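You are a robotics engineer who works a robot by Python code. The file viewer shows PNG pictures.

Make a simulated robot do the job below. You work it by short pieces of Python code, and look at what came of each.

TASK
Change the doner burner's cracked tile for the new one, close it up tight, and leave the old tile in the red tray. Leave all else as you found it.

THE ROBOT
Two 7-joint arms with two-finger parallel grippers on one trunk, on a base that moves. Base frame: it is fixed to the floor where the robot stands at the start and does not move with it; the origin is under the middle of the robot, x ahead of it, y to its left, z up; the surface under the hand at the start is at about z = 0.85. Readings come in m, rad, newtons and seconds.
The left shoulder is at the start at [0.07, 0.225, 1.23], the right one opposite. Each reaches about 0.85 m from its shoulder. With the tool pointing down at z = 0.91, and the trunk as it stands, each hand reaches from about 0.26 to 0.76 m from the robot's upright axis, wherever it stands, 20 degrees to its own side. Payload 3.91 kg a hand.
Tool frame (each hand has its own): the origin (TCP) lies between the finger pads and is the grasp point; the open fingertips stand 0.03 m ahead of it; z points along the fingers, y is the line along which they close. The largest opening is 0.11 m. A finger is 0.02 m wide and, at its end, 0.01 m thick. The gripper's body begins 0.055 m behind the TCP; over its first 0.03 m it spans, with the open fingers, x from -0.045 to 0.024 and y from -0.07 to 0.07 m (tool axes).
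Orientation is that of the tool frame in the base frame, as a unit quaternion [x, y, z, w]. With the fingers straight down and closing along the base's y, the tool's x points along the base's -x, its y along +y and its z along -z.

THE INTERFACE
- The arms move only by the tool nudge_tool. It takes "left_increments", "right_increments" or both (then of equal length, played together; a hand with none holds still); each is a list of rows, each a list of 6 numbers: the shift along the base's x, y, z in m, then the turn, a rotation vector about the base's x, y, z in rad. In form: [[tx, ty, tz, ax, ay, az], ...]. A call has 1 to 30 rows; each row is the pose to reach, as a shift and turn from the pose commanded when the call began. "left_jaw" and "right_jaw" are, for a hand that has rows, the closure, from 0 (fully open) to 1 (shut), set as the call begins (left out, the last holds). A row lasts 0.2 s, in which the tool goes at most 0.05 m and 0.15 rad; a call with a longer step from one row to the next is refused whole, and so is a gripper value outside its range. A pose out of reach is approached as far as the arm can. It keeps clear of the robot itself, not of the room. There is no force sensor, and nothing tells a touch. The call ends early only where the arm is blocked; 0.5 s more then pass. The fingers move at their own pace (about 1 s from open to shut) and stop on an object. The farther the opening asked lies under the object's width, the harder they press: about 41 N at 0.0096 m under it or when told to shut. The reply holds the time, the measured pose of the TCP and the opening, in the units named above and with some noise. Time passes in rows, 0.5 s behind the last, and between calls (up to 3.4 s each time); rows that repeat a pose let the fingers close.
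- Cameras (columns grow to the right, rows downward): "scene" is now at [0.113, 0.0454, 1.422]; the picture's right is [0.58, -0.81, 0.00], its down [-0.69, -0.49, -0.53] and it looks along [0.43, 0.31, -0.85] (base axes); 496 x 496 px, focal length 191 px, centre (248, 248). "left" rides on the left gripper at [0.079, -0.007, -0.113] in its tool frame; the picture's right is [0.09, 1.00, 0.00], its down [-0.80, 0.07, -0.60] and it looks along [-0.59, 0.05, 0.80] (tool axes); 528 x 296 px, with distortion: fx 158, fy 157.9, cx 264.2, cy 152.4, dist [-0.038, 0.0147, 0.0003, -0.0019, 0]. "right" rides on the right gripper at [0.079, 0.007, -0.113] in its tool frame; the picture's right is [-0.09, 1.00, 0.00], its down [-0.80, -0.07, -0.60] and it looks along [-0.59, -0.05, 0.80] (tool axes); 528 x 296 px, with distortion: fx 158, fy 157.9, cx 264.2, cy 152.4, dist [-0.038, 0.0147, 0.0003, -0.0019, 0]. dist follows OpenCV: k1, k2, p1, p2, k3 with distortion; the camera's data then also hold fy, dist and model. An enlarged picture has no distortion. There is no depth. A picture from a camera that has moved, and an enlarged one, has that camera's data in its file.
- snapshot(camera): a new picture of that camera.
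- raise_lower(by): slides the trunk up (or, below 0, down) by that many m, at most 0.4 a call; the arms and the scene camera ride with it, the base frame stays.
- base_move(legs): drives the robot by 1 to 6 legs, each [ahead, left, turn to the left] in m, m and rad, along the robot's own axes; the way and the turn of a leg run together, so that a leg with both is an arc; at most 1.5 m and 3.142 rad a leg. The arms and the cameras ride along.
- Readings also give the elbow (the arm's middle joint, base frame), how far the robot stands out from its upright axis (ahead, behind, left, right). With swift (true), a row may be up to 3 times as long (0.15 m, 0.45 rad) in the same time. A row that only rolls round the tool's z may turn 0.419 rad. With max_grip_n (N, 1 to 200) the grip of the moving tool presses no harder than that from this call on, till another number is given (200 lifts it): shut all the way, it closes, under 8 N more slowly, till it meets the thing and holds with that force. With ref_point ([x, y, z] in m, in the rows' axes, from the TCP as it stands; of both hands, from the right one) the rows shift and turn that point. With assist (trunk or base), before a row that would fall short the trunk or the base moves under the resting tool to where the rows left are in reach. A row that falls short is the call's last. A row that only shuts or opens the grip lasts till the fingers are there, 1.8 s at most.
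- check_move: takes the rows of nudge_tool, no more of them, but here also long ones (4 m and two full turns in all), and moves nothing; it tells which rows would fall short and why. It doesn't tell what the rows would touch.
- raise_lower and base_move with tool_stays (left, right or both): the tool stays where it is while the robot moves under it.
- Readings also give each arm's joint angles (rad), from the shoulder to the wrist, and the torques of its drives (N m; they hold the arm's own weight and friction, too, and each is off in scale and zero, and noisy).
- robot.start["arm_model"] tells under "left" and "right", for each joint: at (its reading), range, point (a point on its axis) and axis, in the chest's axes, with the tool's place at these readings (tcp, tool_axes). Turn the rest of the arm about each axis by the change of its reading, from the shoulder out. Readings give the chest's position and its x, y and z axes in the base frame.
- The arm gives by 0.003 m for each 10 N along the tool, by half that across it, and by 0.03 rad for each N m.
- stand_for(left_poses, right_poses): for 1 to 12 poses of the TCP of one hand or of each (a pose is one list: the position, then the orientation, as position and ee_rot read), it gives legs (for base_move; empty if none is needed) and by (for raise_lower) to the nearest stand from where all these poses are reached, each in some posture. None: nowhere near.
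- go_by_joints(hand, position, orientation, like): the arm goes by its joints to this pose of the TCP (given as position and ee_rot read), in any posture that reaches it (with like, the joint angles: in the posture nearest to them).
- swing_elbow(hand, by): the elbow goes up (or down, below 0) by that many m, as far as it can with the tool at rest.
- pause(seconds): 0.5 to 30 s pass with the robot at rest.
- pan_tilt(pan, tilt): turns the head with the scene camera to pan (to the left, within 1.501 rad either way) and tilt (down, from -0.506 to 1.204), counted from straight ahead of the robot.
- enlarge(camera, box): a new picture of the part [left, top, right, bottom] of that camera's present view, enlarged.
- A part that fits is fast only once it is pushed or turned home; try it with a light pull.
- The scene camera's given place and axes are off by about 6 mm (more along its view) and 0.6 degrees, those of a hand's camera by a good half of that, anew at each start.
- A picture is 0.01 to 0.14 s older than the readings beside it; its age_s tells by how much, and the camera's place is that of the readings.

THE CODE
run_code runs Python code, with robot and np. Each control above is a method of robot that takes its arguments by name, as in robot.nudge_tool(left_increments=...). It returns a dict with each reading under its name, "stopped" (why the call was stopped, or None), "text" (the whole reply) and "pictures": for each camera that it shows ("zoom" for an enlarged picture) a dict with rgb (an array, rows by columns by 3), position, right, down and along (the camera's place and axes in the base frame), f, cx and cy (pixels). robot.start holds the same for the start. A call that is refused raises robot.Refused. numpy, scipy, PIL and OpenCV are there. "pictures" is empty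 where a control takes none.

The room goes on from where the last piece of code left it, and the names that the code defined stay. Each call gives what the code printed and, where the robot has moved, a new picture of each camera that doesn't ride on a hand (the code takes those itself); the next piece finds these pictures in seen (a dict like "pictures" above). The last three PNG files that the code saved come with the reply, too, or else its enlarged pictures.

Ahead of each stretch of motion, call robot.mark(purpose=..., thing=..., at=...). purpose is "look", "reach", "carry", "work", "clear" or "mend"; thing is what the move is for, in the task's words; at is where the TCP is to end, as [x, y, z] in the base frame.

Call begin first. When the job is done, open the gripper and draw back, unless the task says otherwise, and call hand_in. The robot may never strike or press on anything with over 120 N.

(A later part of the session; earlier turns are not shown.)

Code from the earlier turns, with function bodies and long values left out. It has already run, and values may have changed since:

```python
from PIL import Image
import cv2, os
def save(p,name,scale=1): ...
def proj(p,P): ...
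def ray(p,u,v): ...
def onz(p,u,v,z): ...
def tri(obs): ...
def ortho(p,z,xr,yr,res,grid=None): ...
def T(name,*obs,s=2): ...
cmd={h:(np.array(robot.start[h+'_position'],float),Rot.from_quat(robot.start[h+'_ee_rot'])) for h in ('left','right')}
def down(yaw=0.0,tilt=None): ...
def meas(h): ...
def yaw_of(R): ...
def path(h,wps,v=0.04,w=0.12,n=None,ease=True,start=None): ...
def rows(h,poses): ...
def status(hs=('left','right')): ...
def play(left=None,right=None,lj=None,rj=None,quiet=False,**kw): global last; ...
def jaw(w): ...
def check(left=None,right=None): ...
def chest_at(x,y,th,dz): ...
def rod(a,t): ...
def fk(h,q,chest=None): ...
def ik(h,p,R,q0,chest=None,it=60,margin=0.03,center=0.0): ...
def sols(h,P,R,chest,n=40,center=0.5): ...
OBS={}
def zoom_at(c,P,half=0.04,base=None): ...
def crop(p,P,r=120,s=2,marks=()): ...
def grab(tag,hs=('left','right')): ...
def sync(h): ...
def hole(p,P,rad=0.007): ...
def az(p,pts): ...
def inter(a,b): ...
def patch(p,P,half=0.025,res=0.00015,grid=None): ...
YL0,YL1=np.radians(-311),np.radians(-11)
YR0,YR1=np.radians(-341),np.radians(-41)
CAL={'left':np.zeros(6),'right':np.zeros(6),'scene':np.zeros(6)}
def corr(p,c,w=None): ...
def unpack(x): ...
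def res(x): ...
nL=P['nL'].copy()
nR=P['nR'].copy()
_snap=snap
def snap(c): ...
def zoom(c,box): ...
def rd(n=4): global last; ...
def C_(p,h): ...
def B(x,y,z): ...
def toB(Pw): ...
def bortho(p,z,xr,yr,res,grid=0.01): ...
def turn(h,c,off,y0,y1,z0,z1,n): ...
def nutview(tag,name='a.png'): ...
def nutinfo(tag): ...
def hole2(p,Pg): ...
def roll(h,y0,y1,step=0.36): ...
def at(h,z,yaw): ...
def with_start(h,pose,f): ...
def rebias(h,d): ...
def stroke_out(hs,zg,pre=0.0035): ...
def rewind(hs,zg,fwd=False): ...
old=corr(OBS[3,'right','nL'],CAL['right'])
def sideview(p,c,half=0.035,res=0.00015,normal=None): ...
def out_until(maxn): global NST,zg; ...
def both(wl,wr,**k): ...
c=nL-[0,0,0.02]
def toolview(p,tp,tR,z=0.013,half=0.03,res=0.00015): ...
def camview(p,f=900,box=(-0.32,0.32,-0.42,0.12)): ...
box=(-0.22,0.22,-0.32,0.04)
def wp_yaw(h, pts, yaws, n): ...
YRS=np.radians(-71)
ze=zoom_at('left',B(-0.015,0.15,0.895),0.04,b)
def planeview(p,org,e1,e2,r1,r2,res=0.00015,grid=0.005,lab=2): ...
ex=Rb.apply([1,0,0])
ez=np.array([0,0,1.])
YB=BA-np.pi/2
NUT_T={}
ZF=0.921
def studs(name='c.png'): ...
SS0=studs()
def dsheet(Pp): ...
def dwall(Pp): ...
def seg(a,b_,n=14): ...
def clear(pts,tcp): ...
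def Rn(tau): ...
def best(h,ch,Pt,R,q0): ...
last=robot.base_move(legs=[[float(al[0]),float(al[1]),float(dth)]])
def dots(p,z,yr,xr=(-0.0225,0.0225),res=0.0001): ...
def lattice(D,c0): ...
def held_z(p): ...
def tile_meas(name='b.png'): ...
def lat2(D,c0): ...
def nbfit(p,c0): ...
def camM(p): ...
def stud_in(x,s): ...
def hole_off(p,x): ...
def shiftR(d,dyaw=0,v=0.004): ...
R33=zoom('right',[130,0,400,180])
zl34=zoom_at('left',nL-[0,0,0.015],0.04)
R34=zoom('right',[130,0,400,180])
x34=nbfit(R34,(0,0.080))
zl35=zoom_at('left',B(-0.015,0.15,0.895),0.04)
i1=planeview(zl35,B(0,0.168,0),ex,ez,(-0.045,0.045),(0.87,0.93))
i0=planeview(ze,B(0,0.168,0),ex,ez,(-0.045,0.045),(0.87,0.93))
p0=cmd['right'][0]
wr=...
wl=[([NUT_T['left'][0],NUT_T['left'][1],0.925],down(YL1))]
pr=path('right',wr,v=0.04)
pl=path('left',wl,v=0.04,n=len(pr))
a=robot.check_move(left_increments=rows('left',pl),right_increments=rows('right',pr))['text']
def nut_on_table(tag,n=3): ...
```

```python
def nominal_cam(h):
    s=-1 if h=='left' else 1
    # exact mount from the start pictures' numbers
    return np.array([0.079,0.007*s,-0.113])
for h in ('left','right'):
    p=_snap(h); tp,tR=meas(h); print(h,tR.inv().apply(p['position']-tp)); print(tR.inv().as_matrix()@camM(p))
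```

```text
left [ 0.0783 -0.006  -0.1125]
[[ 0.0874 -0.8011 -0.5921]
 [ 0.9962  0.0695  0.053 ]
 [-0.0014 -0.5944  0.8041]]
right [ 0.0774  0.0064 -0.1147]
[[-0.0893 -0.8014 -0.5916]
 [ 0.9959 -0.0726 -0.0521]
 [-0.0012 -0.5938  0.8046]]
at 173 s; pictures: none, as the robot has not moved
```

```python
def tcam(p,h):
    s=1 if h=='left' else -1
    M=np.array([[0.0884*s,-0.8012,-0.5918],[0.9961,0.071*s,0.0526*s],[0,-0.5941,0.8044]]); U,_,Vt=np.linalg.svd(M); M=U@Vt
    q=dict(p); q['position']=nominal_cam(h); q['right'],q['down'],q['along']=M.T
    return corr(q,CAL[h])
def tool_of(p,h):
    t=tcam(p,h); Rw=camM(p)@camM(t).T; return p['position']-Rw@t['position'],Rw
for tag in ('tbl',17,14):
    for h in ('left','right'):
        p=OBS[tag,h,'nut']; t=tcam(p,h); uv=hole2(t,np.array([0,0,0.0095])); print(tag,h,onz(t,*uv,0.0095))
tgt={}
for h in ('left','right'):
    p=OBS['pk',h,'nut']; t=tcam(p,h); uv=hole2(p,NUT_T[h]); X=onz(t,*uv,cmd[h][0][2]-0.880); print(h,X,tool_of(p,h)[0],meas(h)[0])
    tgt[h]=cmd[h][0]+cmd[h][1].apply([X[0],X[1],0]); tgt[h][2]=0.8895
print(tgt)
pl,pr=both([(tgt['left'],None)],[(tgt['right'],None)],v=0.011)
play(pl,pr,rj=jaw(0.046))
for h in ('left','right'):
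    p=zoom_at(h,NUT_T[h],0.035); t=tcam(p,h); uv=hole2(p,NUT_T[h]); print(h,onz(t,*uv,0.0095))
```

```text
tbl left [0.0034 0.     0.0095]
tbl right [ 0.0011 -0.0003  0.0095]
17 left [0.0036 0.0001 0.0095]
17 right [ 0.0013 -0.0003  0.0095]
14 left [ 0.0091 -0.0013  0.0095]
14 right [ 0.0014 -0.0003  0.0095]
left [ 0.0023 -0.0004  0.045 ] [0.3706 0.5016 0.9239] [0.3697 0.5007 0.9243]
right [0.0003 0.0003 0.045 ] [ 0.4396 -0.0738  0.9267] [ 0.4396 -0.0721  0.925 ]
{'left': array([0.3649, 0.5022, 0.8895]), 'right': array([ 0.4387, -0.0731,  0.8895])}
left pos [0.3662 0.5007 0.8894] err mm [ 1.3 -1.5 -0.1] rot err [ 0.     0.002 -0.   ] yaw -0.192 open 0.0462 
   q [1.895, 1.206, -2.227, 2.14, -1.213, -0.089, 2.255] tq [12.07, -2.32, 7.63, 0.66, -0.1, 0.1, 0.09]
right pos [ 0.4396 -0.0728  0.8893] err mm [ 0.9  0.3 -0.2] rot err [-0.     0.003 -0.001] yaw -1.240 open 0.046 
   q [1.899, 0.951, -2.253, 1.906, -1.122, 0.049, -2.567] tq [12.4, -1.88, 7.67, -1.19, 0.28, -0.14, -0.15]
left [ 0.0001 -0.0002  0.0095]
right [-0.0007 -0.0006  0.0095]
at 174 s; pictures: scene, 416_zoom.png, 418_zoom.png
```

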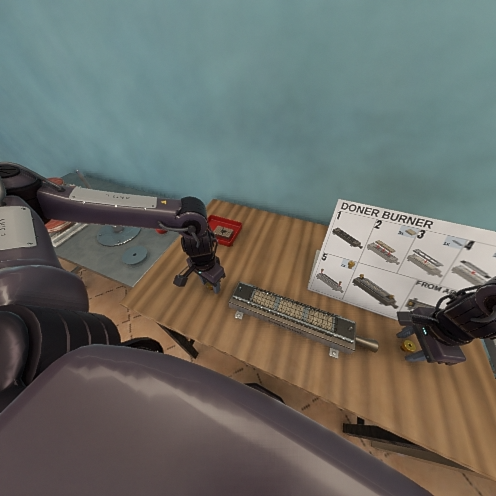

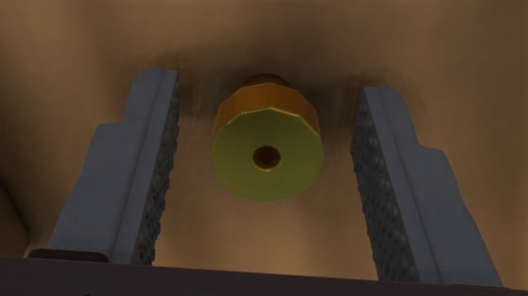

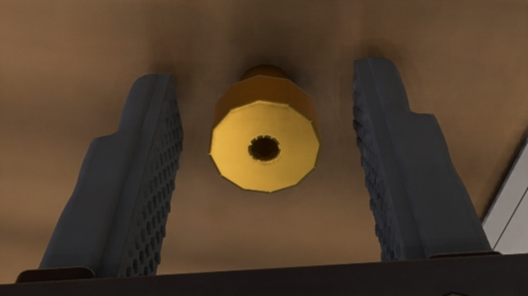

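```python
rebias('left',[0.0017,-0.0008,-0.0003]); rebias('right',[0.0008,0.0005,0])
play([cmd['left']],[cmd['right']],lj=1,rj=1,max_grip_n=200)
assert all(0.024<last[h+'_opening']<0.029 for h in ('left','right'))
robot.mark(purpose='carry',thing="burner's thumb nuts",at=[float(nR[0]),float(nR[1]),0.953])
a0=cmd['left'][0];b0=cmd['right'][0]
pl,pr=both([([a0[0],a0[1],0.93],None),([0.372,0.45,0.985],None),([nL[0],nL[1],0.984],down(YL1))],[([b0[0],b0[1],0.93],None),([0.415,0.01,0.985],down(YR1-0.15)),([nR[0],nR[1],0.984],down(YR1))],v=0.03)
a=robot.check_move(left_increments=rows('left',pl),right_increments=rows('right',pr))['text']; print(a)
assert 'every row' in a
play(pl,pr)
def studview(tag,name='a.png'):
    ims=[]
    for h in ('left','right'):
        tp,tR=meas(h); p=zoom_at(h,tp+tR.apply([0,0,0.04]),0.03); OBS[tag,h,'nut']=p; t=tcam(p,h)
        ims.append(planeview(t,[0,0,0],[0,1,0],[0,0,-1],(-0.025,0.025),(-0.1,0),0.00015) if False else cv2.resize(p['rgb'].astype(np.uint8),None,fx=1.5,fy=1.5,interpolation=cv2.INTER_CUBIC))
        zt_=cmd[h][0][2]
        for z,col in ((0.0095,(0,255,0)),(0.0405,(255,255,0)),(zt_-0.9235,(255,0,0)),(zt_-0.909,(0,255,255))):
            uv=proj(t,[0,0,z])*1.5; cv2.drawMarker(ims[-1],(int(uv[0]),int(uv[1])),col,0,9,1)
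    Image.fromarray(np.hstack(ims)).save(name)
studview(40)
```

```text
left pos [0.366  0.5012 0.8886] err mm [-0.6 -0.2 -0.6] rot err [ 0.     0.004 -0.   ] yaw -0.192 open 0.0264 
   q [1.895, 1.208, -2.227, 2.138, -1.213, -0.089, 2.253] tq [12.2, -2.61, 7.71, 0.29, 0.02, 0.05, 0.08]
right pos [ 0.4393 -0.0728  0.8897] err mm [-0.2 -0.2  0.2] rot err [ 0.002  0.003 -0.001] yaw -1.240 open 0.0263 
   q [1.901, 0.956, -2.253, 1.911, -1.121, 0.045, -2.567] tq [12.86, -1.94, 8.2, -1.04, 0.25, 0.06, -0.11]
every row is in reach
left pos [0.3745 0.3918 0.9838] err mm [-0.5 -1.1 -0.2] rot err [-0.002  0.002 -0.   ] yaw -0.192 open 0.0264 
   q [2.056, 0.871, -2.056, 2.241, -1.302, 0.178, 2.693] tq [13.01, -2.54, 7.8, -1.42, -0.03, 0.12, 0.1]
right pos [0.3976 0.0836 0.9842] err mm [0.7 0.5 0.2] rot err [0.005 0.002 0.001] yaw -0.715 open 0.0263 
   q [2.019, 0.614, -2.014, 2.114, -1.23, 0.222, -2.536] tq [12.56, -0.11, 7.46, -2.27, 0.31, -0.12, -0.17]
at 178 s; pictures: scene, a.png
```

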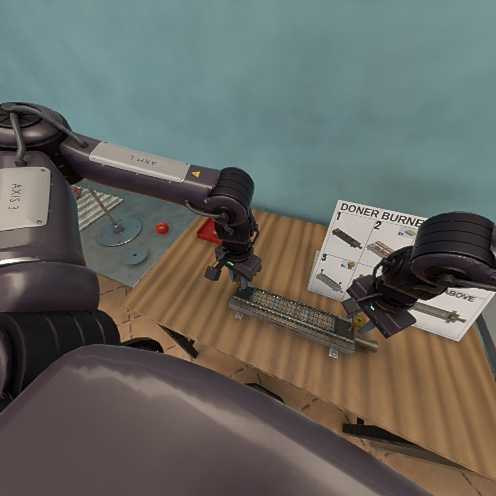

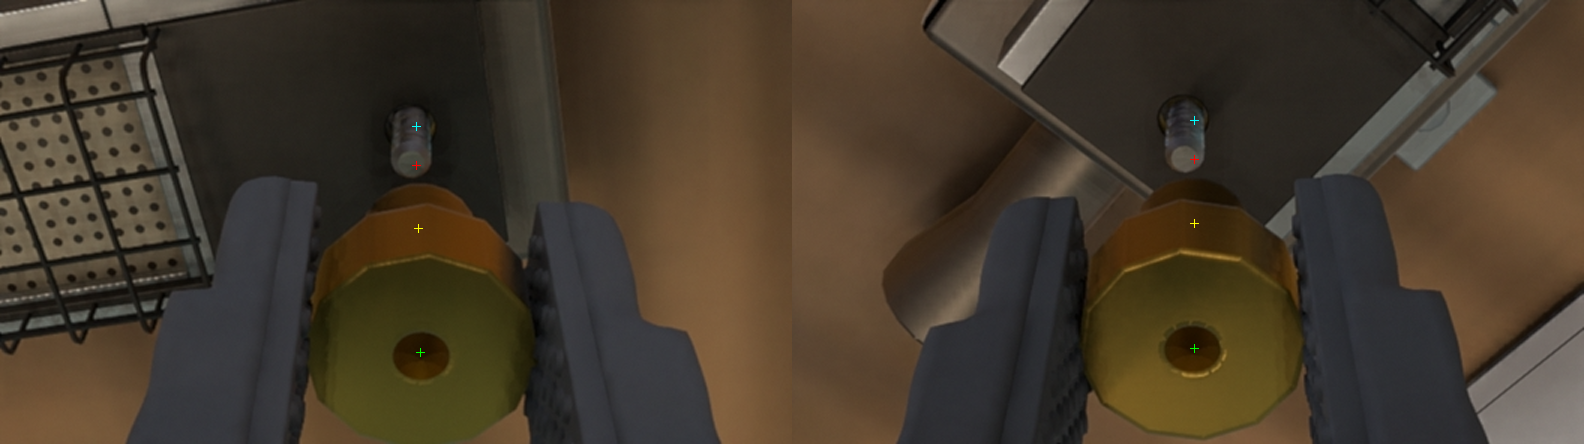

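```python
tg={}
for h,(u,v),(un,vn) in (('left',(410,163),(421,356)),('right',(1184-792,158),(1191-792,349))):
    t=tcam(OBS[40,h,'nut'],h); s_=onz(t,u/1.5,v/1.5,0.984-0.9235); n_=onz(t,un/1.5,vn/1.5,0.0095); d_=s_-n_; d_[2]=0; print(h,s_,n_)
    tg[h]=cmd[h][0]+cmd[h][1].apply(d_); print(tg[h])
pl=[(np.array([*tg['left'][:2],z]),down(YL1)) for z in (0.980,0.974,0.969,0.966,0.9635,0.961)]
pr=[(np.array([*tg['right'][:2],z]),down(YR1)) for z in (0.980,0.974,0.969,0.966,0.9635,0.961)]
play(pl,pr); studview(41); studs('b.png')
```

```text
left [ 0.0004 -0.0011  0.0605] [-0.0005  0.0002  0.0095]
[0.3739 0.3919 0.984 ]
right [ 0.0005 -0.0016  0.0605] [ 0.     -0.0004  0.0095]
[0.3958 0.0825 0.984 ]
left pos [0.3737 0.3933 0.9615] err mm [-0.2  1.4  0.5] rot err [0.001 0.008 0.002] yaw -0.190 open 0.0264 
   q [1.997, 0.859, -2.079, 2.227, -1.267, 0.112, 2.69] tq [14.62, -1.97, 8.22, -1.3, 0.15, -0.12, 0.07]
right pos [0.3951 0.0833 0.9601] err mm [-0.7  0.8 -0.9] rot err [ 0.003  0.003 -0.004] yaw -0.719 open 0.0263 
   q [1.97, 0.607, -2.042, 2.107, -1.199, 0.162, -2.538] tq [12.15, -0.91, 7.76, -1.7, 0.09, -0.07, -0.12]
at 179 s; pictures: scene, a.png, b.png
```

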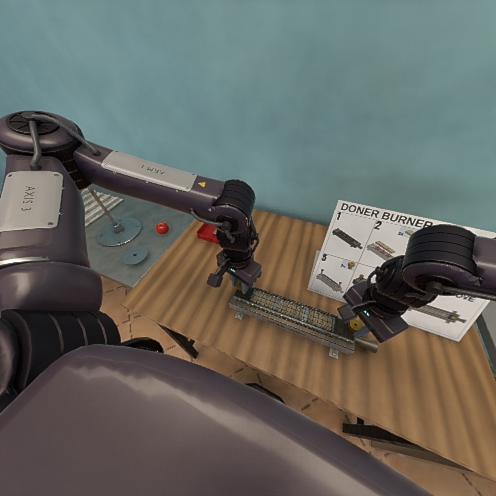

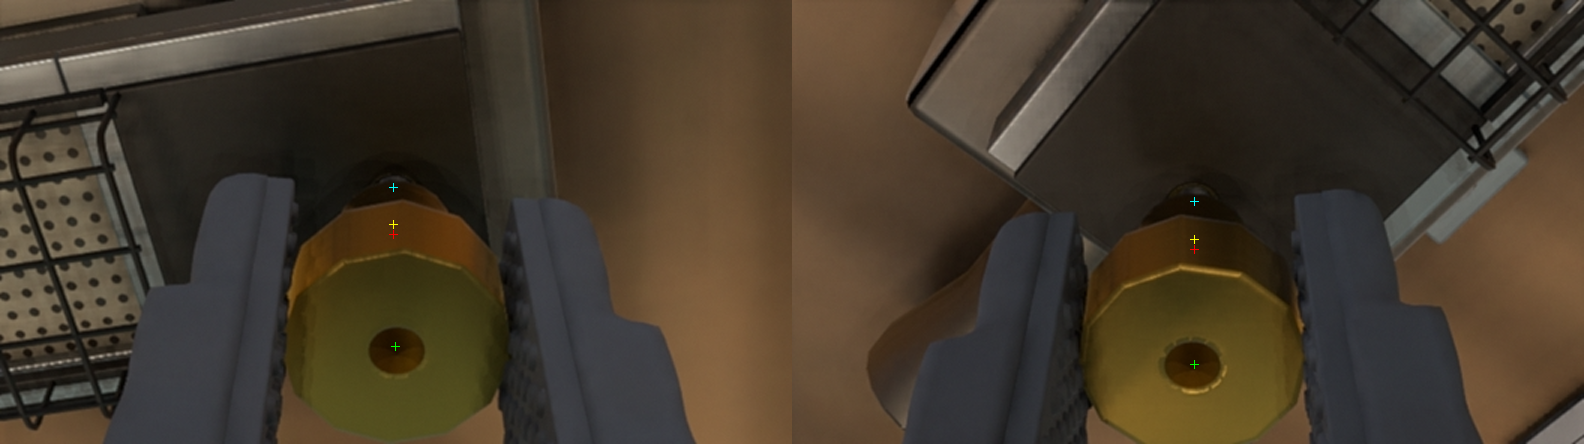

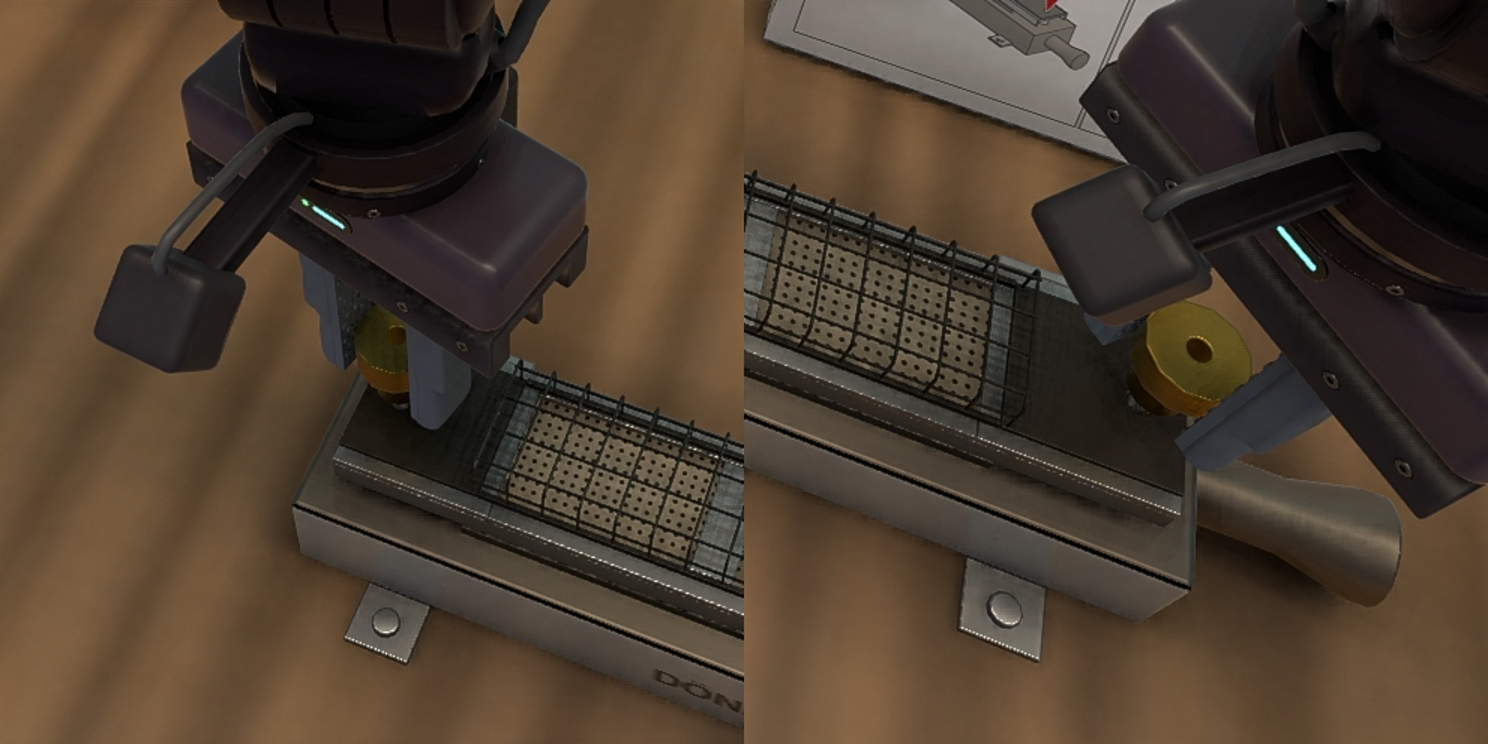

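```python
NC={h:np.array([*tg[h][:2],0]) for h in tg}
robot.mark(purpose='work',thing="burner's thumb nuts",at=[float(nR[0]),float(nR[1]),0.949])
pl=[at('left',z,YL1) for z in (0.958,0.955,0.9525,0.9505)]; pr=[at('right',z,YR1) for z in (0.958,0.955,0.9525,0.9505)]
play(pl,pr)
play(roll('left',YL1,YL0,step=0.25),roll('right',YR1,YR0,step=0.25))
studview(42)
def side(name='b.png'):
    b=snap('right'); zq=zoom_at('right',nL-[0,0,0.015],0.02,b)
    sR=zoom_at('scene',nR-[0,0,0.015],0.03)
    Image.fromarray(np.hstack([sideview(old,c)[:466],sideview(zq,c)[:466],sR['rgb'][:466].astype(np.uint8)])).save(name); return zq,sR
sd1=side()
```

```text
left pos [0.3737 0.393  0.9539] err mm [-0.2  1.1  3.4] rot err [0.003 0.006 0.002] yaw -0.190 open 0.0264 
   q [1.974, 0.852, -2.086, 2.213, -1.257, 0.094, 2.683] tq [10.92, -2.57, 5.56, -1.8, 0.56, -0.59, -0.01]
right pos [0.3959 0.0829 0.9553] err mm [0.1 0.4 4.8] rot err [0.004 0.    0.001] yaw -0.715 open 0.0263 
   q [1.953, 0.599, -2.051, 2.094, -1.19, 0.145, -2.545] tq [10.15, -0.4, 5.16, -1.64, 0.08, -0.2, -0.16]
left pos [0.3736 0.39   0.9528] err mm [-0.3 -1.9  2.3] rot err [-0.004  0.005 -0.004] yaw 0.851 open 0.0264 
   q [2.091, 0.806, -2.227, 2.227, -1.147, 0.127, -2.536] tq [13.59, -2.29, 6.1, -1.87, -0.18, -0.2, 0.07]
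right pos [0.3946 0.0828 0.9529] err mm [-1.2  0.3  2.4] rot err [-0.001 -0.004  0.006] yaw 0.338 open 0.0262 
   q [1.881, 0.623, -1.97, 2.091, -1.264, 0.108, 2.672] tq [9.7, -0.93, 6.23, -0.97, 0.39, 0.11, -0.03]
at 185 s; pictures: scene, a.png, b.png
```

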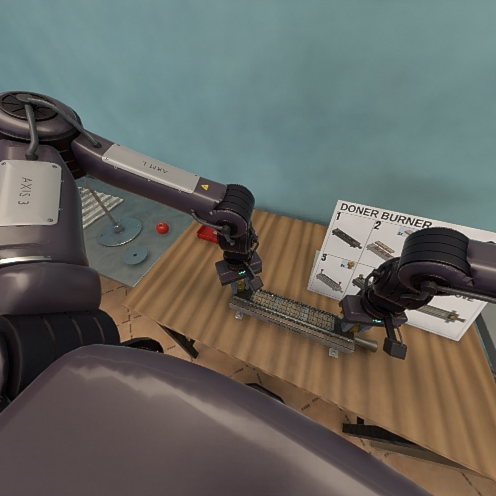

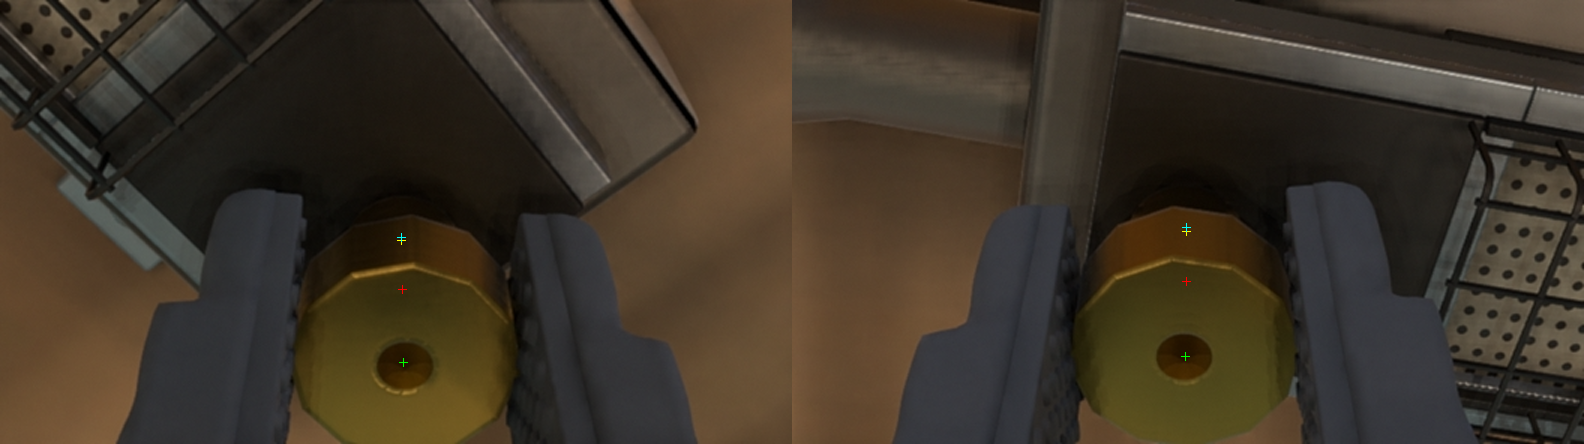

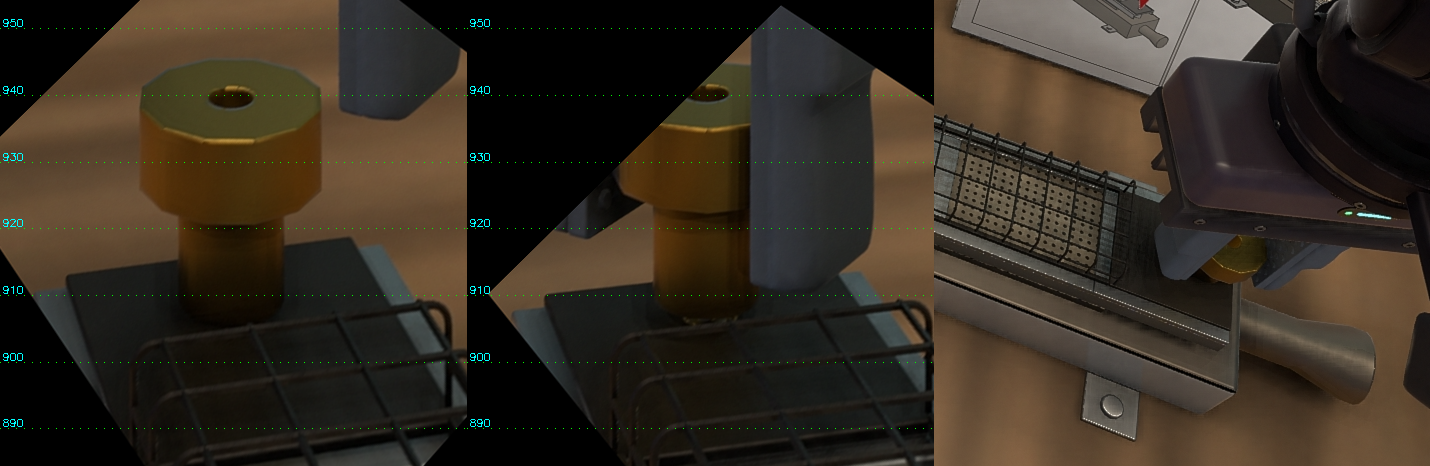

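```python
play([at('left',z,YL0) for z in (0.954,0.9575)],[at('right',z,YR0) for z in (0.954,0.9575)])
studview(43); sd2=side()
```

```text
left pos [0.3736 0.3901 0.9528] err mm [-0.3 -1.8 -4.7] rot err [-0.005  0.006 -0.006] yaw 0.849 open 0.0264 
   q [2.096, 0.812, -2.225, 2.234, -1.15, 0.129, -2.534] tq [19.42, -0.98, 9.83, -1.99, -0.89, -0.32, 0.07]
right pos [0.3947 0.0827 0.9529] err mm [-1.1  0.2 -4.6] rot err [ 0.    -0.     0.008] yaw 0.340 open 0.0263 
   q [1.885, 0.625, -1.967, 2.096, -1.267, 0.112, 2.676] tq [16.37, 1.18, 10.07, -2.47, -0.3, -0.45, -0.05]
at 186 s; pictures: scene, a.png, b.png
```

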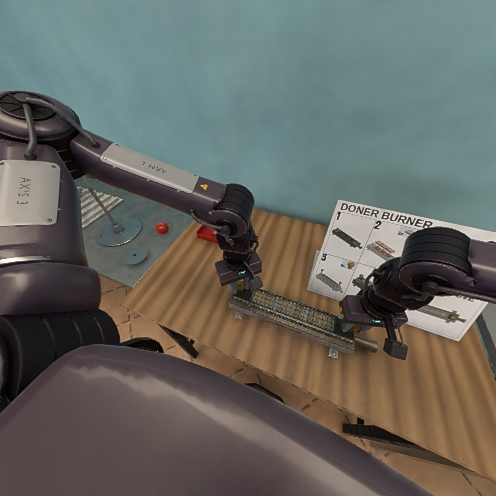

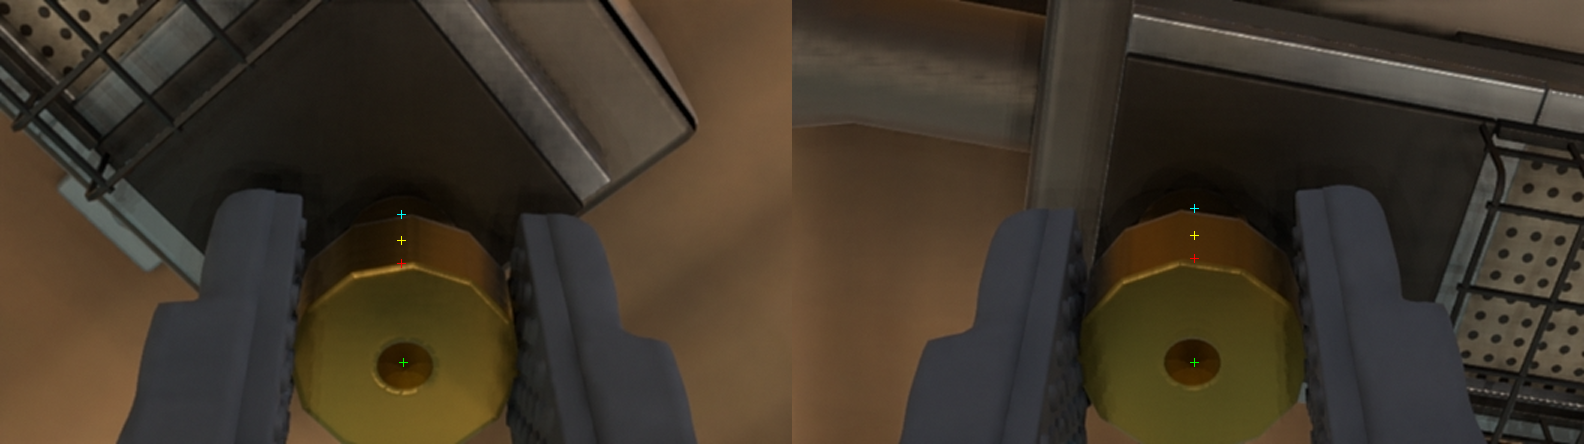

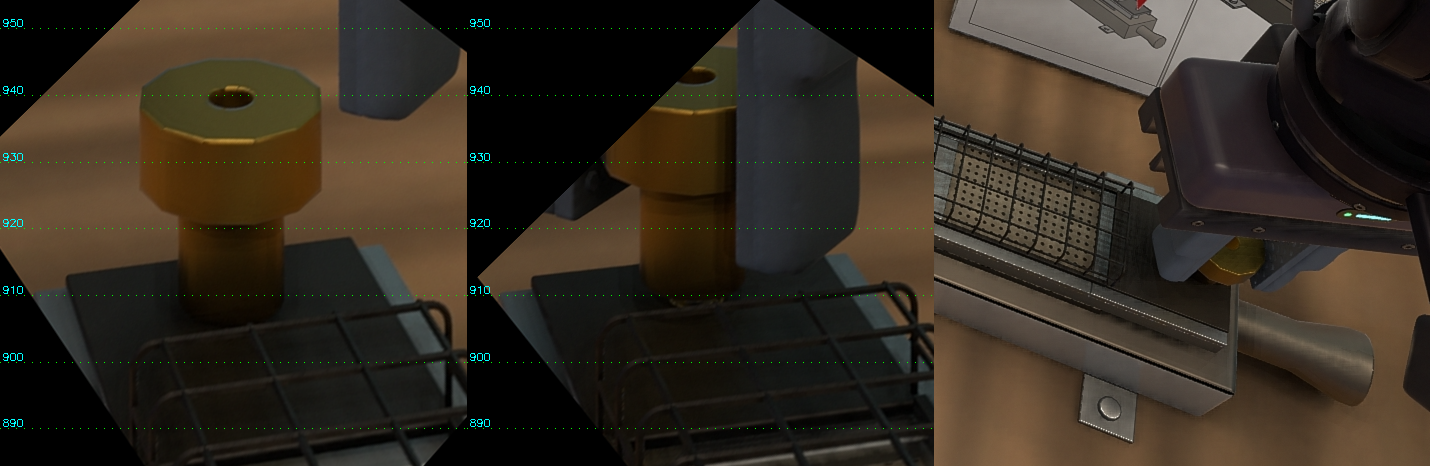

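```python
NC['left']=NC['left']+[0.0002,0.0004,0]; NC['right']=NC['right']+[0.0003,0,0]
play([at('left',0.953,YL0)],[at('right',0.953,YR0)],quiet=True)
HS=('left','right'); YY={'left':(YL1,YL0),'right':(YR1,YR0)}
def tq(): 
    for h in HS:
        p,R=meas(h); print('   ',h,'z %.4f'%p[2],'yaw lag %.3f'%((R*cmd[h][1].inv()).as_rotvec()[2]),'tq7',last[h+'_joint torques'][6],'open',last[h+'_opening'])
def stroke_in(zg,frac=1.0):
    play([at('left',zg,YL1)],[at('right',zg,YR1)],lj=1,rj=1,quiet=True)
    assert all(0.024<last[h+'_opening']<0.029 for h in HS)
    a={h:with_start(h,at(h,zg-0.001,YY[h][0]),lambda:roll(h,YY[h][0],YY[h][0]+frac*(YY[h][1]-YY[h][0]),step=0.3)) for h in HS}
    ok=play(a['left'],a['right'],quiet=True); tq(); return ok
zg=0.953; NIN=1
for k in range(3):
    rewind(HS,zg,fwd=True)
    ok=stroke_in(zg); NIN+=1; zg-=0.0007
    if not ok or max(abs(last[h+'_joint torques'][6]) for h in HS)>0.35: break
print(NIN); studview(44); sd3=side()
```

```text
left pos [0.3754 0.3914 0.9518] err mm [ 1.3 -0.9 -1.2] rot err [0.    0.004 0.004] yaw -0.188 open 0.0375 
   q [1.906, 0.876, -2.005, 2.211, -1.309, 0.066, 2.677] tq [13.27, -2.26, 7.71, -0.98, -0.05, 0.11, 0.14]
right pos [0.3948 0.0825 0.9524] err mm [-1.3  0.  -0.6] rot err [-0.001 -0.002  0.001] yaw -0.715 open 0.0373 
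   q [2.126, 0.508, -2.251, 2.124, -1.0, 0.213, -2.482] tq [12.74, -0.74, 6.92, -2.54, 0.26, 0.05, -0.06]
    left z 0.9520 yaw lag -0.001 tq7 0.1 open 0.0265
    right z 0.9516 yaw lag -0.002 tq7 0.0 open 0.0262
left pos [0.3744 0.3919 0.9521] err mm [ 0.3 -0.4 -0.2] rot err [0.005 0.006 0.006] yaw -0.186 open 0.0373 
   q [1.93, 0.869, -2.028, 2.215, -1.297, 0.077, 2.683] tq [13.01, -2.4, 7.69, -0.88, -0.09, 0.12, 0.05]
right pos [0.3946 0.083  0.9516] err mm [-1.5  0.5 -0.7] rot err [-0.003 -0.001  0.002] yaw -0.713 open 0.0373 
   q [2.131, 0.506, -2.253, 2.126, -0.998, 0.216, -2.48] tq [12.02, -0.43, 6.94, -2.58, 0.16, 0.0, -0.04]
    left z 0.9505 yaw lag 0.003 tq7 0.13 open 0.0262
    right z 0.9518 yaw lag 0.004 tq7 -0.09 open 0.0263
left pos [0.375  0.3913 0.9525] err mm [ 0.9 -1.   0.9] rot err [0.002 0.004 0.004] yaw -0.188 open 0.0373 
   q [1.918, 0.874, -2.018, 2.215, -1.302, 0.07, 2.679] tq [13.44, -2.05, 7.44, -0.82, 0.06, 0.0, 0.09]
right pos [0.3938 0.0813 0.9503] err mm [-2.3 -1.2 -1.3] rot err [-0.002  0.001  0.002] yaw -0.713 open 0.0373 
   q [2.108, 0.517, -2.232, 2.122, -1.021, 0.206, -2.487] tq [12.47, -0.67, 7.09, -2.26, 0.1, 0.03, -0.01]
    left z 0.9499 yaw lag -0.004 tq7 0.06 open 0.0262
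    right z 0.9500 yaw lag 0.004 tq7 -0.06 open 0.0264
4
at 217 s; pictures: scene, a.png, b.png
```

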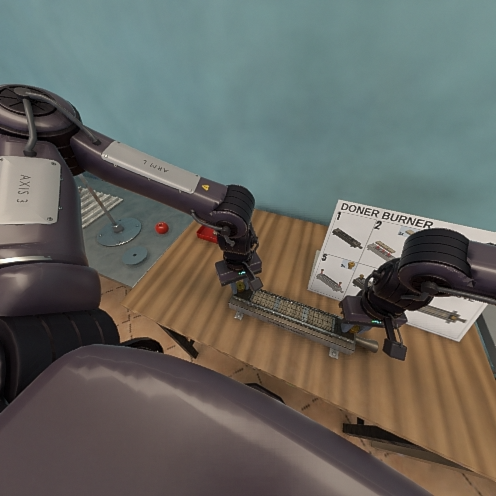

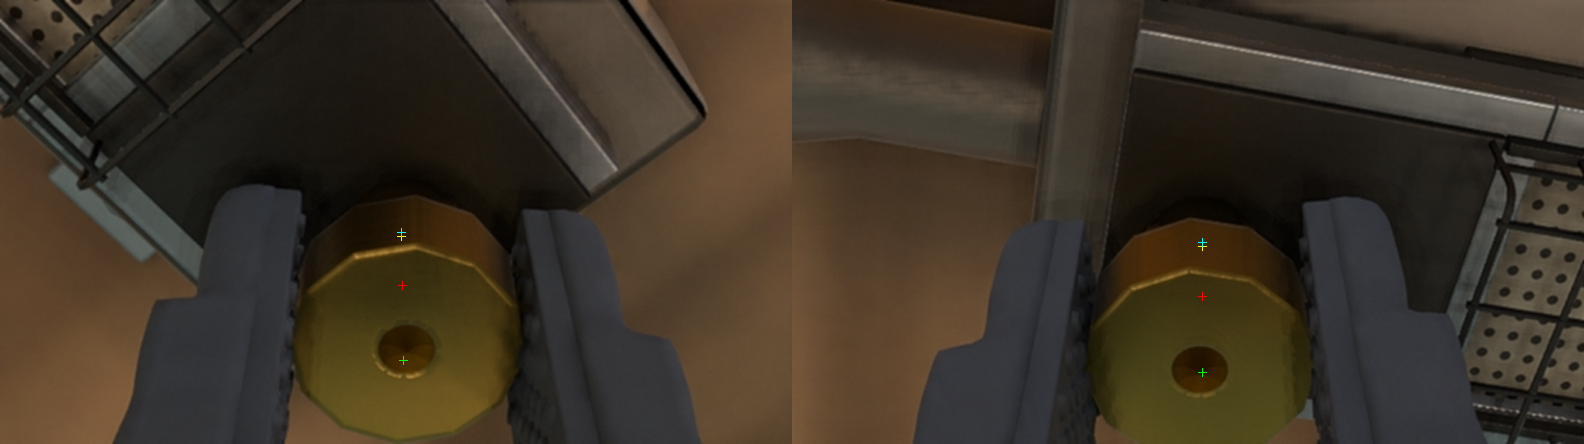

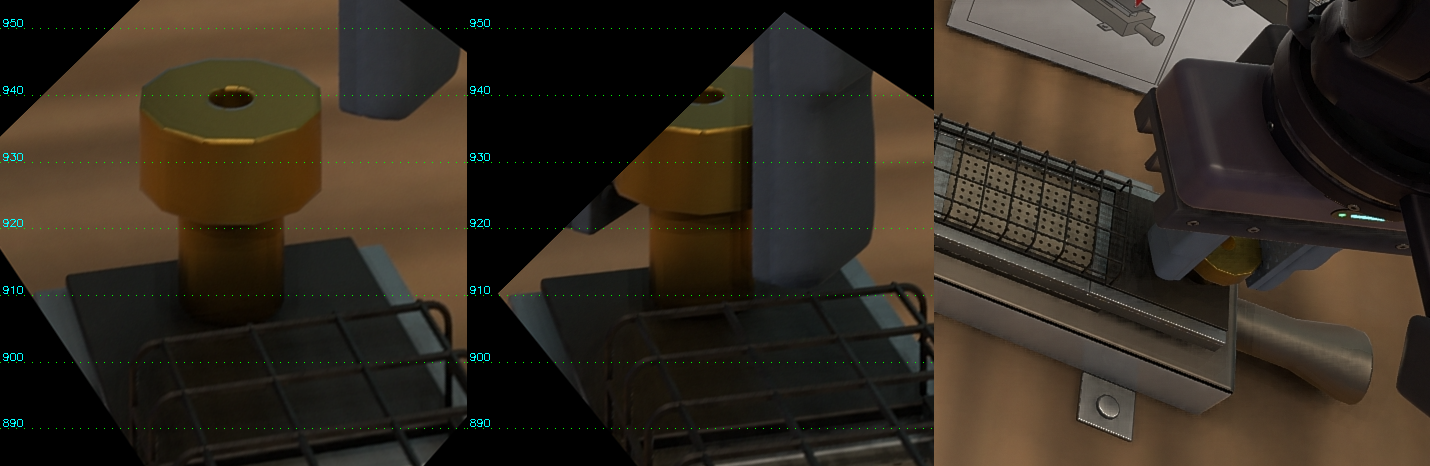

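```python
NC['right']=NC['right']+[0.001,0.0003,0]
rewind(HS,0.951,fwd=True)
stroke_in(0.951,frac=0.6)
YC={h:YY[h][0]+0.6*(YY[h][1]-YY[h][0]) for h in HS}
TQ0={'left':0.1,'right':-0.09}
def tighten(hs,dy,n=2):
    a={h:[(cmd[h][0].copy(),down(YC[h]-dy*(i+1)/n)) for i in range(n)] for h in hs}
    ok=play(a.get('left'),a.get('right'),quiet=True)
    for h in hs: YC[h]-=dy
    print('turned',{h:round(np.degrees(YY[h][0]-YC[h])) for h in HS}); tq(); return ok
act=[h for h in HS if abs(last[h+'_joint torques'][6]-TQ0[h])<0.25]
while act and all(YC[h]-0.35>YY[h][1]-0.02 for h in act):
    if not tighten(act,0.35): break
    act=[h for h in act if abs(last[h+'_joint torques'][6]-TQ0[h])<0.25]
studview(45); sd4=side()
```

```text
left pos [0.3758 0.3934 0.95  ] err mm [ 1.7  1.1 -1. ] rot err [ 0.003  0.006 -0.   ] yaw -0.192 open 0.0374 
   q [1.934, 0.869, -2.047, 2.211, -1.281, 0.073, 2.674] tq [13.28, -2.51, 7.55, -0.85, -0.06, 0.16, 0.04]
right pos [0.3969 0.0824 0.9515] err mm [-0.2 -0.4  0.5] rot err [-0.002  0.001  0.007] yaw -0.709 open 0.0374 
   q [2.112, 0.51, -2.243, 2.117, -1.009, 0.208, -2.491] tq [13.13, -0.71, 6.99, -2.48, 0.15, 0.08, -0.05]
    left z 0.9509 yaw lag -0.008 tq7 0.06 open 0.0264
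    right z 0.9504 yaw lag 0.002 tq7 -0.04 open 0.0263
turned {'left': 200, 'right': 200}
    left z 0.9509 yaw lag -0.003 tq7 0.05 open 0.0264
    right z 0.9504 yaw lag -0.001 tq7 -0.05 open 0.0263
turned {'left': 220, 'right': 220}
    left z 0.9508 yaw lag 0.000 tq7 -0.01 open 0.0264
    right z 0.9503 yaw lag 0.003 tq7 -0.04 open 0.0263
turned {'left': 240, 'right': 240}
    left z 0.9506 yaw lag 0.002 tq7 0.06 open 0.0264
    right z 0.9499 yaw lag 0.001 tq7 -0.02 open 0.0263
turned {'left': 260, 'right': 260}
    left z 0.9505 yaw lag -0.000 tq7 -0.06 open 0.0264
    right z 0.9498 yaw lag 0.012 tq7 0.02 open 0.0263
turned {'left': 280, 'right': 280}
    left z 0.9505 yaw lag 0.001 tq7 -0.14 open 0.0264
    right z 0.9498 yaw lag 0.003 tq7 0.04 open 0.0263
turned {'left': 300, 'right': 300}
    left z 0.9494 yaw lag 0.004 tq7 -0.17 open 0.0264
    right z 0.9497 yaw lag 0.008 tq7 0.15 open 0.0263
at 230 s; pictures: scene, a.png, b.png
```

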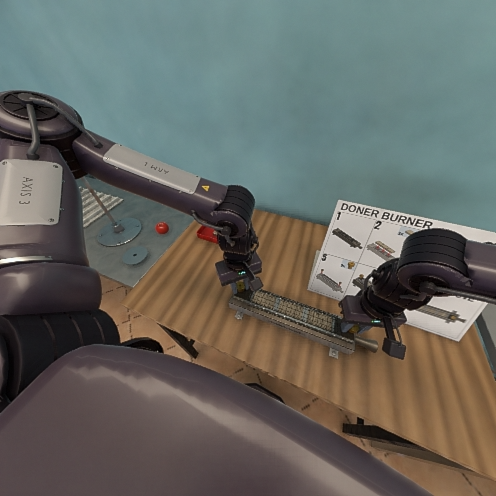

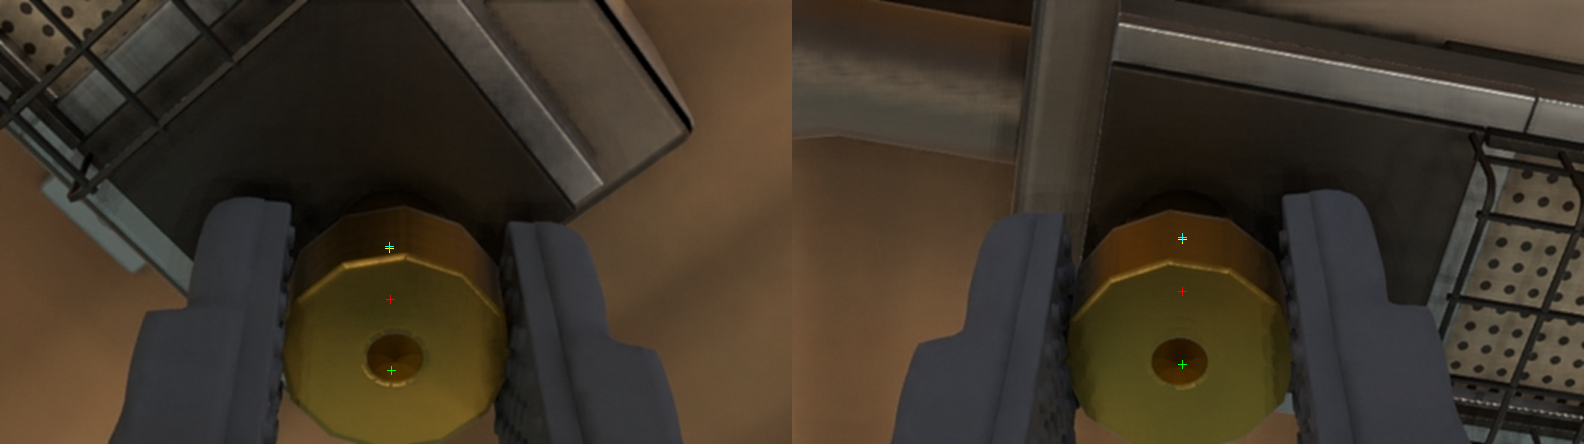

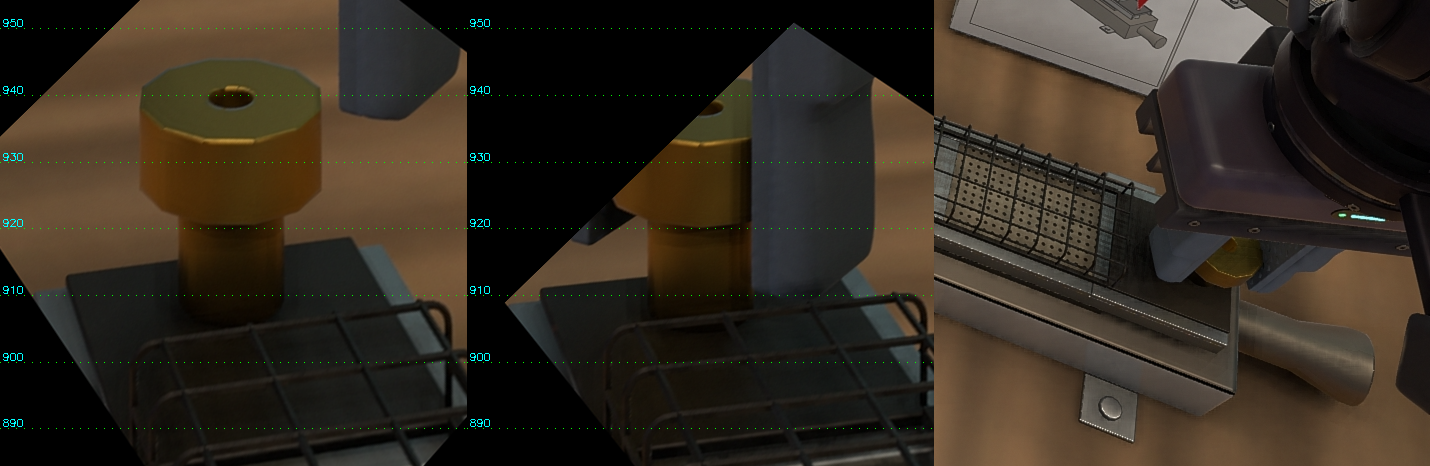

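```python
def nut_angle(h):
    tp,tR=meas(h); p=zoom_at(h,tp+tR.apply([0,0,0.011]),0.022); t=tcam(p,h); uv=hole2(t,np.array([0.001,0,0.0105])); c_=onz(t,*uv,0.0105)
    ang=np.linspace(0,2*np.pi,720,endpoint=False); rr=np.arange(0.0115,0.015,0.00005)
    Pp=c_+np.stack([np.outer(np.cos(ang),rr),np.outer(np.sin(ang),rr),np.zeros((720,len(rr)))],-1)
    w=(proj(t,Pp)-0.5).astype(np.float32); im=cv2.remap(p['rgb'].astype(np.float32),w[...,0],w[...,1],cv2.INTER_LINEAR)
    g=np.abs(np.diff(cv2.GaussianBlur(im,(0,0),1.0),axis=1)).sum(2); best_=(0,)
    use=(np.abs(np.cos(ang))>0.45)
    for ph in np.radians(np.arange(0,30,0.5)):
        shape=np.cos(np.pi/12)/np.cos(((ang-ph)%(np.pi/6))-np.pi/12); sc=0
        for half in (np.cos(ang)>0.45,np.cos(ang)<-0.45):
            sc+=max(g[np.where(half)[0],np.clip(((R0*shape[half]+dy*np.sin(ang[half])-0.0115)/0.00005).astype(int),0,g.shape[1]-1)].mean() for R0 in np.arange(0.0126,0.0144,0.00005) for dy in (-0.0002,0,0.0002))
        if sc>best_[0]: best_=(sc,np.degrees(ph))
    return best_[1]
print([nut_angle(h) for h in HS])
for k in range(2):
    if not tighten(HS,0.12,1): break
    print([nut_angle(h) for h in HS])
    if max(abs(last[h+'_joint torques'][6]-TQ0[h]) for h in HS)>0.6: break
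studview(46)
```

```text
[np.float64(29.500000000000004), np.float64(29.500000000000004)]
turned {'left': 307, 'right': 307}
    left z 0.9494 yaw lag 0.004 tq7 -0.19 open 0.0264
    right z 0.9491 yaw lag 0.012 tq7 0.3 open 0.0264
[np.float64(29.500000000000004), np.float64(29.500000000000004)]
turned {'left': 314, 'right': 314}
    left z 0.9494 yaw lag 0.012 tq7 -0.27 open 0.0265
    right z 0.9491 yaw lag 0.012 tq7 0.37 open 0.0264
[np.float64(29.500000000000004), np.float64(28.500000000000004)]
at 231 s; pictures: scene, a.png
```

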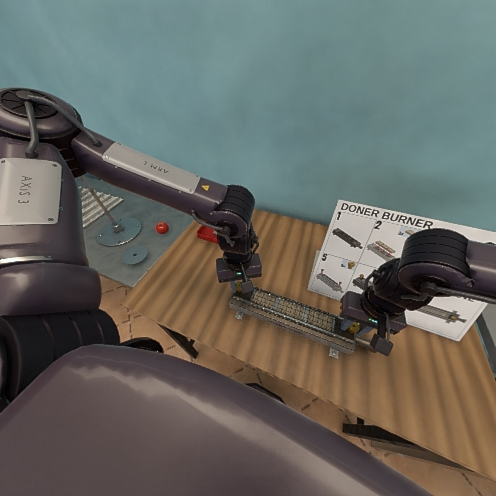

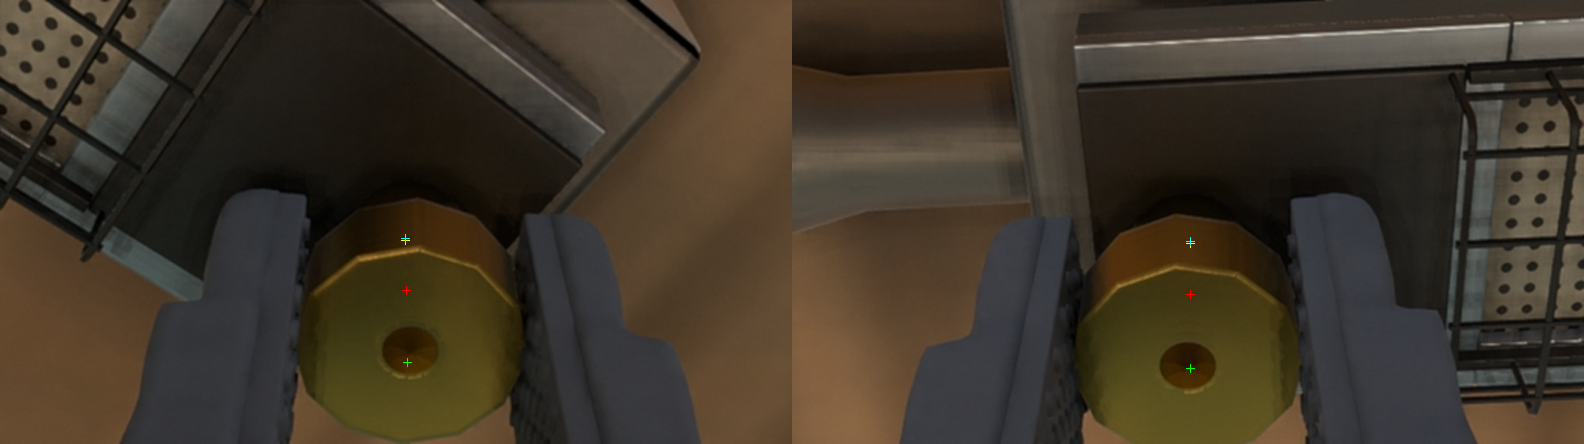

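```python
play([cmd['left']],[cmd['right']],lj=jaw(0.037),rj=jaw(0.037),quiet=True)
a={h:with_start(h,at(h,0.9495,YC[h]),lambda:roll(h,YC[h],YC[h]+np.pi/2)) for h in HS}
play(a['left'],a['right'])
for h in HS: YC[h]+=np.pi/2
play([cmd['left']],[cmd['right']],lj=1,rj=1,quiet=True); tq(); print([nut_angle(h) for h in HS])
act=list(HS); A0={h:nut_angle(h) for h in HS}
for k in range(4):
    if not tighten(act,0.13,1): break
    an={h:nut_angle(h) for h in HS}; print(an)
    act=[h for h in act if abs(last[h+'_joint torques'][6]-TQ0[h])<0.65 and abs((an[h]-A0[h]+15)%30-15)<3]
    if not act: break
studview(47)
```

```text
left pos [0.3747 0.3911 0.9492] err mm [ 0.6 -1.2 -0.3] rot err [-0.005 -0.002  0.001] yaw 2.181 open 0.0374 
   q [2.004, 0.853, -2.131, 2.224, -1.218, 0.087, -1.227] tq [14.11, -2.33, 7.29, -0.7, 0.04, 0.01, 0.03]
right pos [0.3967 0.082  0.9499] err mm [-0.4 -0.8  0.4] rot err [0.    0.    0.003] yaw 1.660 open 0.0373 
   q [2.0, 0.576, -2.119, 2.103, -1.129, 0.155, 1.379] tq [12.94, -0.03, 7.52, -1.47, 0.26, -0.13, -0.09]
    left z 0.9485 yaw lag 0.001 tq7 0.14 open 0.0264
    right z 0.9488 yaw lag 0.003 tq7 -0.11 open 0.0264
[np.float64(28.0), np.float64(28.500000000000004)]
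turned {'left': 232, 'right': 232}
    left z 0.9485 yaw lag 0.016 tq7 -0.27 open 0.0264
    right z 0.9488 yaw lag 0.019 tq7 0.37 open 0.0264
{'left': np.float64(28.0), 'right': np.float64(28.0)}
turned {'left': 239, 'right': 232}
    left z 0.9485 yaw lag 0.013 tq7 -0.34 open 0.0264
    right z 0.9488 yaw lag 0.016 tq7 0.31 open 0.0264
{'left': np.float64(5.5), 'right': np.float64(28.0)}
at 235 s; pictures: scene, a.png
```

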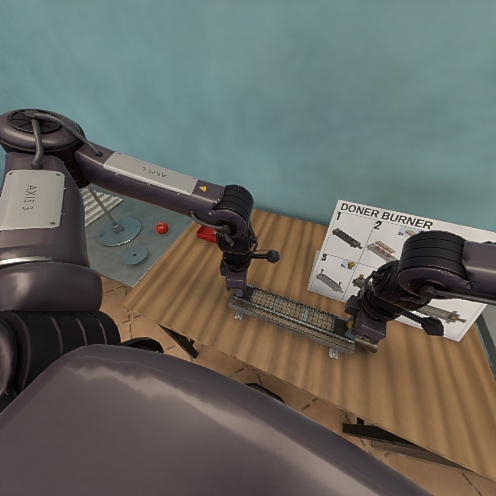

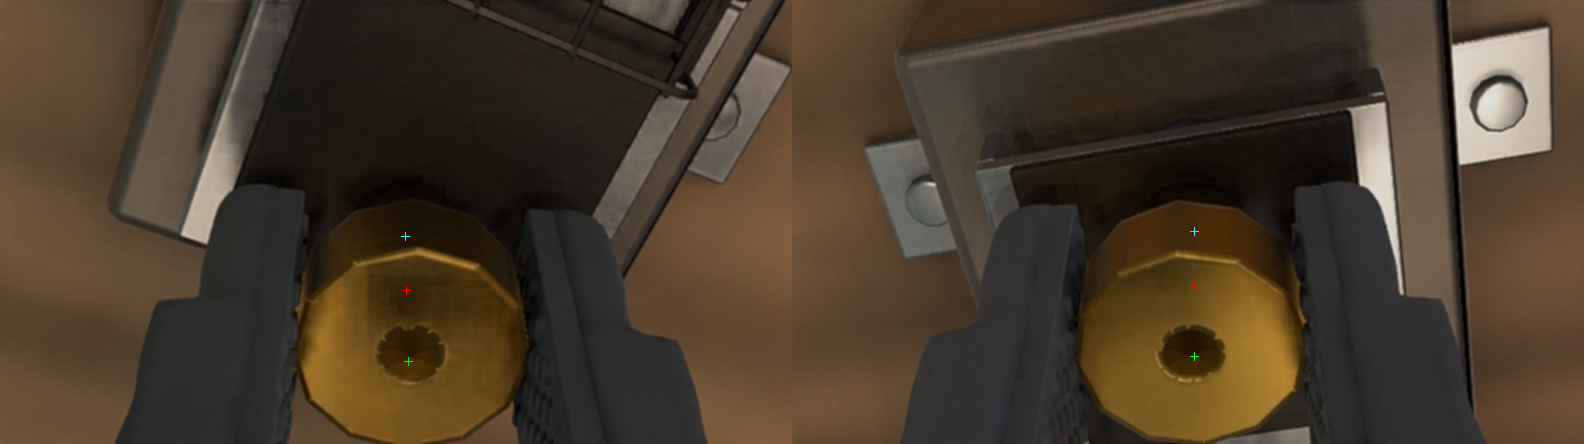

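```python
act=list(HS); frames=[]
for k in range(4):
    if not tighten(act,0.15,1): break
    print({h:nut_angle(h) for h in HS})
    frames.append([camview(zoom_at(h,meas(h)[0]+[0,0,-0.011],0.03),900,box) for h in HS])
    act=[h for h in act if abs(last[h+'_joint torques'][6]-TQ0[h])<0.7]
    if not act: break
Image.fromarray(np.vstack([np.hstack([f[i] for f in frames]) for i in (0,1)])).save('a.png')
```

```text
turned {'left': 248, 'right': 240}
    left z 0.9485 yaw lag 0.019 tq7 -0.33 open 0.0264
    right z 0.9488 yaw lag 0.017 tq7 0.46 open 0.0264
{'left': np.float64(14.999999999999998), 'right': np.float64(26.0)}
turned {'left': 256, 'right': 249}
    left z 0.9492 yaw lag 0.007 tq7 -0.13 open 0.0269
    right z 0.9488 yaw lag 0.011 tq7 0.18 open 0.0268
{'left': np.float64(14.0), 'right': np.float64(21.5)}
turned {'left': 265, 'right': 257}
    left z 0.9493 yaw lag 0.003 tq7 -0.06 open 0.0267
    right z 0.9498 yaw lag 0.010 tq7 0.25 open 0.0269
{'left': np.float64(9.0), 'right': np.float64(13.5)}
turned {'left': 273, 'right': 266}
    left z 0.9498 yaw lag 0.015 tq7 -0.25 open 0.0266
    right z 0.9500 yaw lag 0.007 tq7 -0.05 open 0.0264
{'left': np.float64(0.0), 'right': np.float64(5.0)}
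at 238 s; pictures: scene, a.png
```

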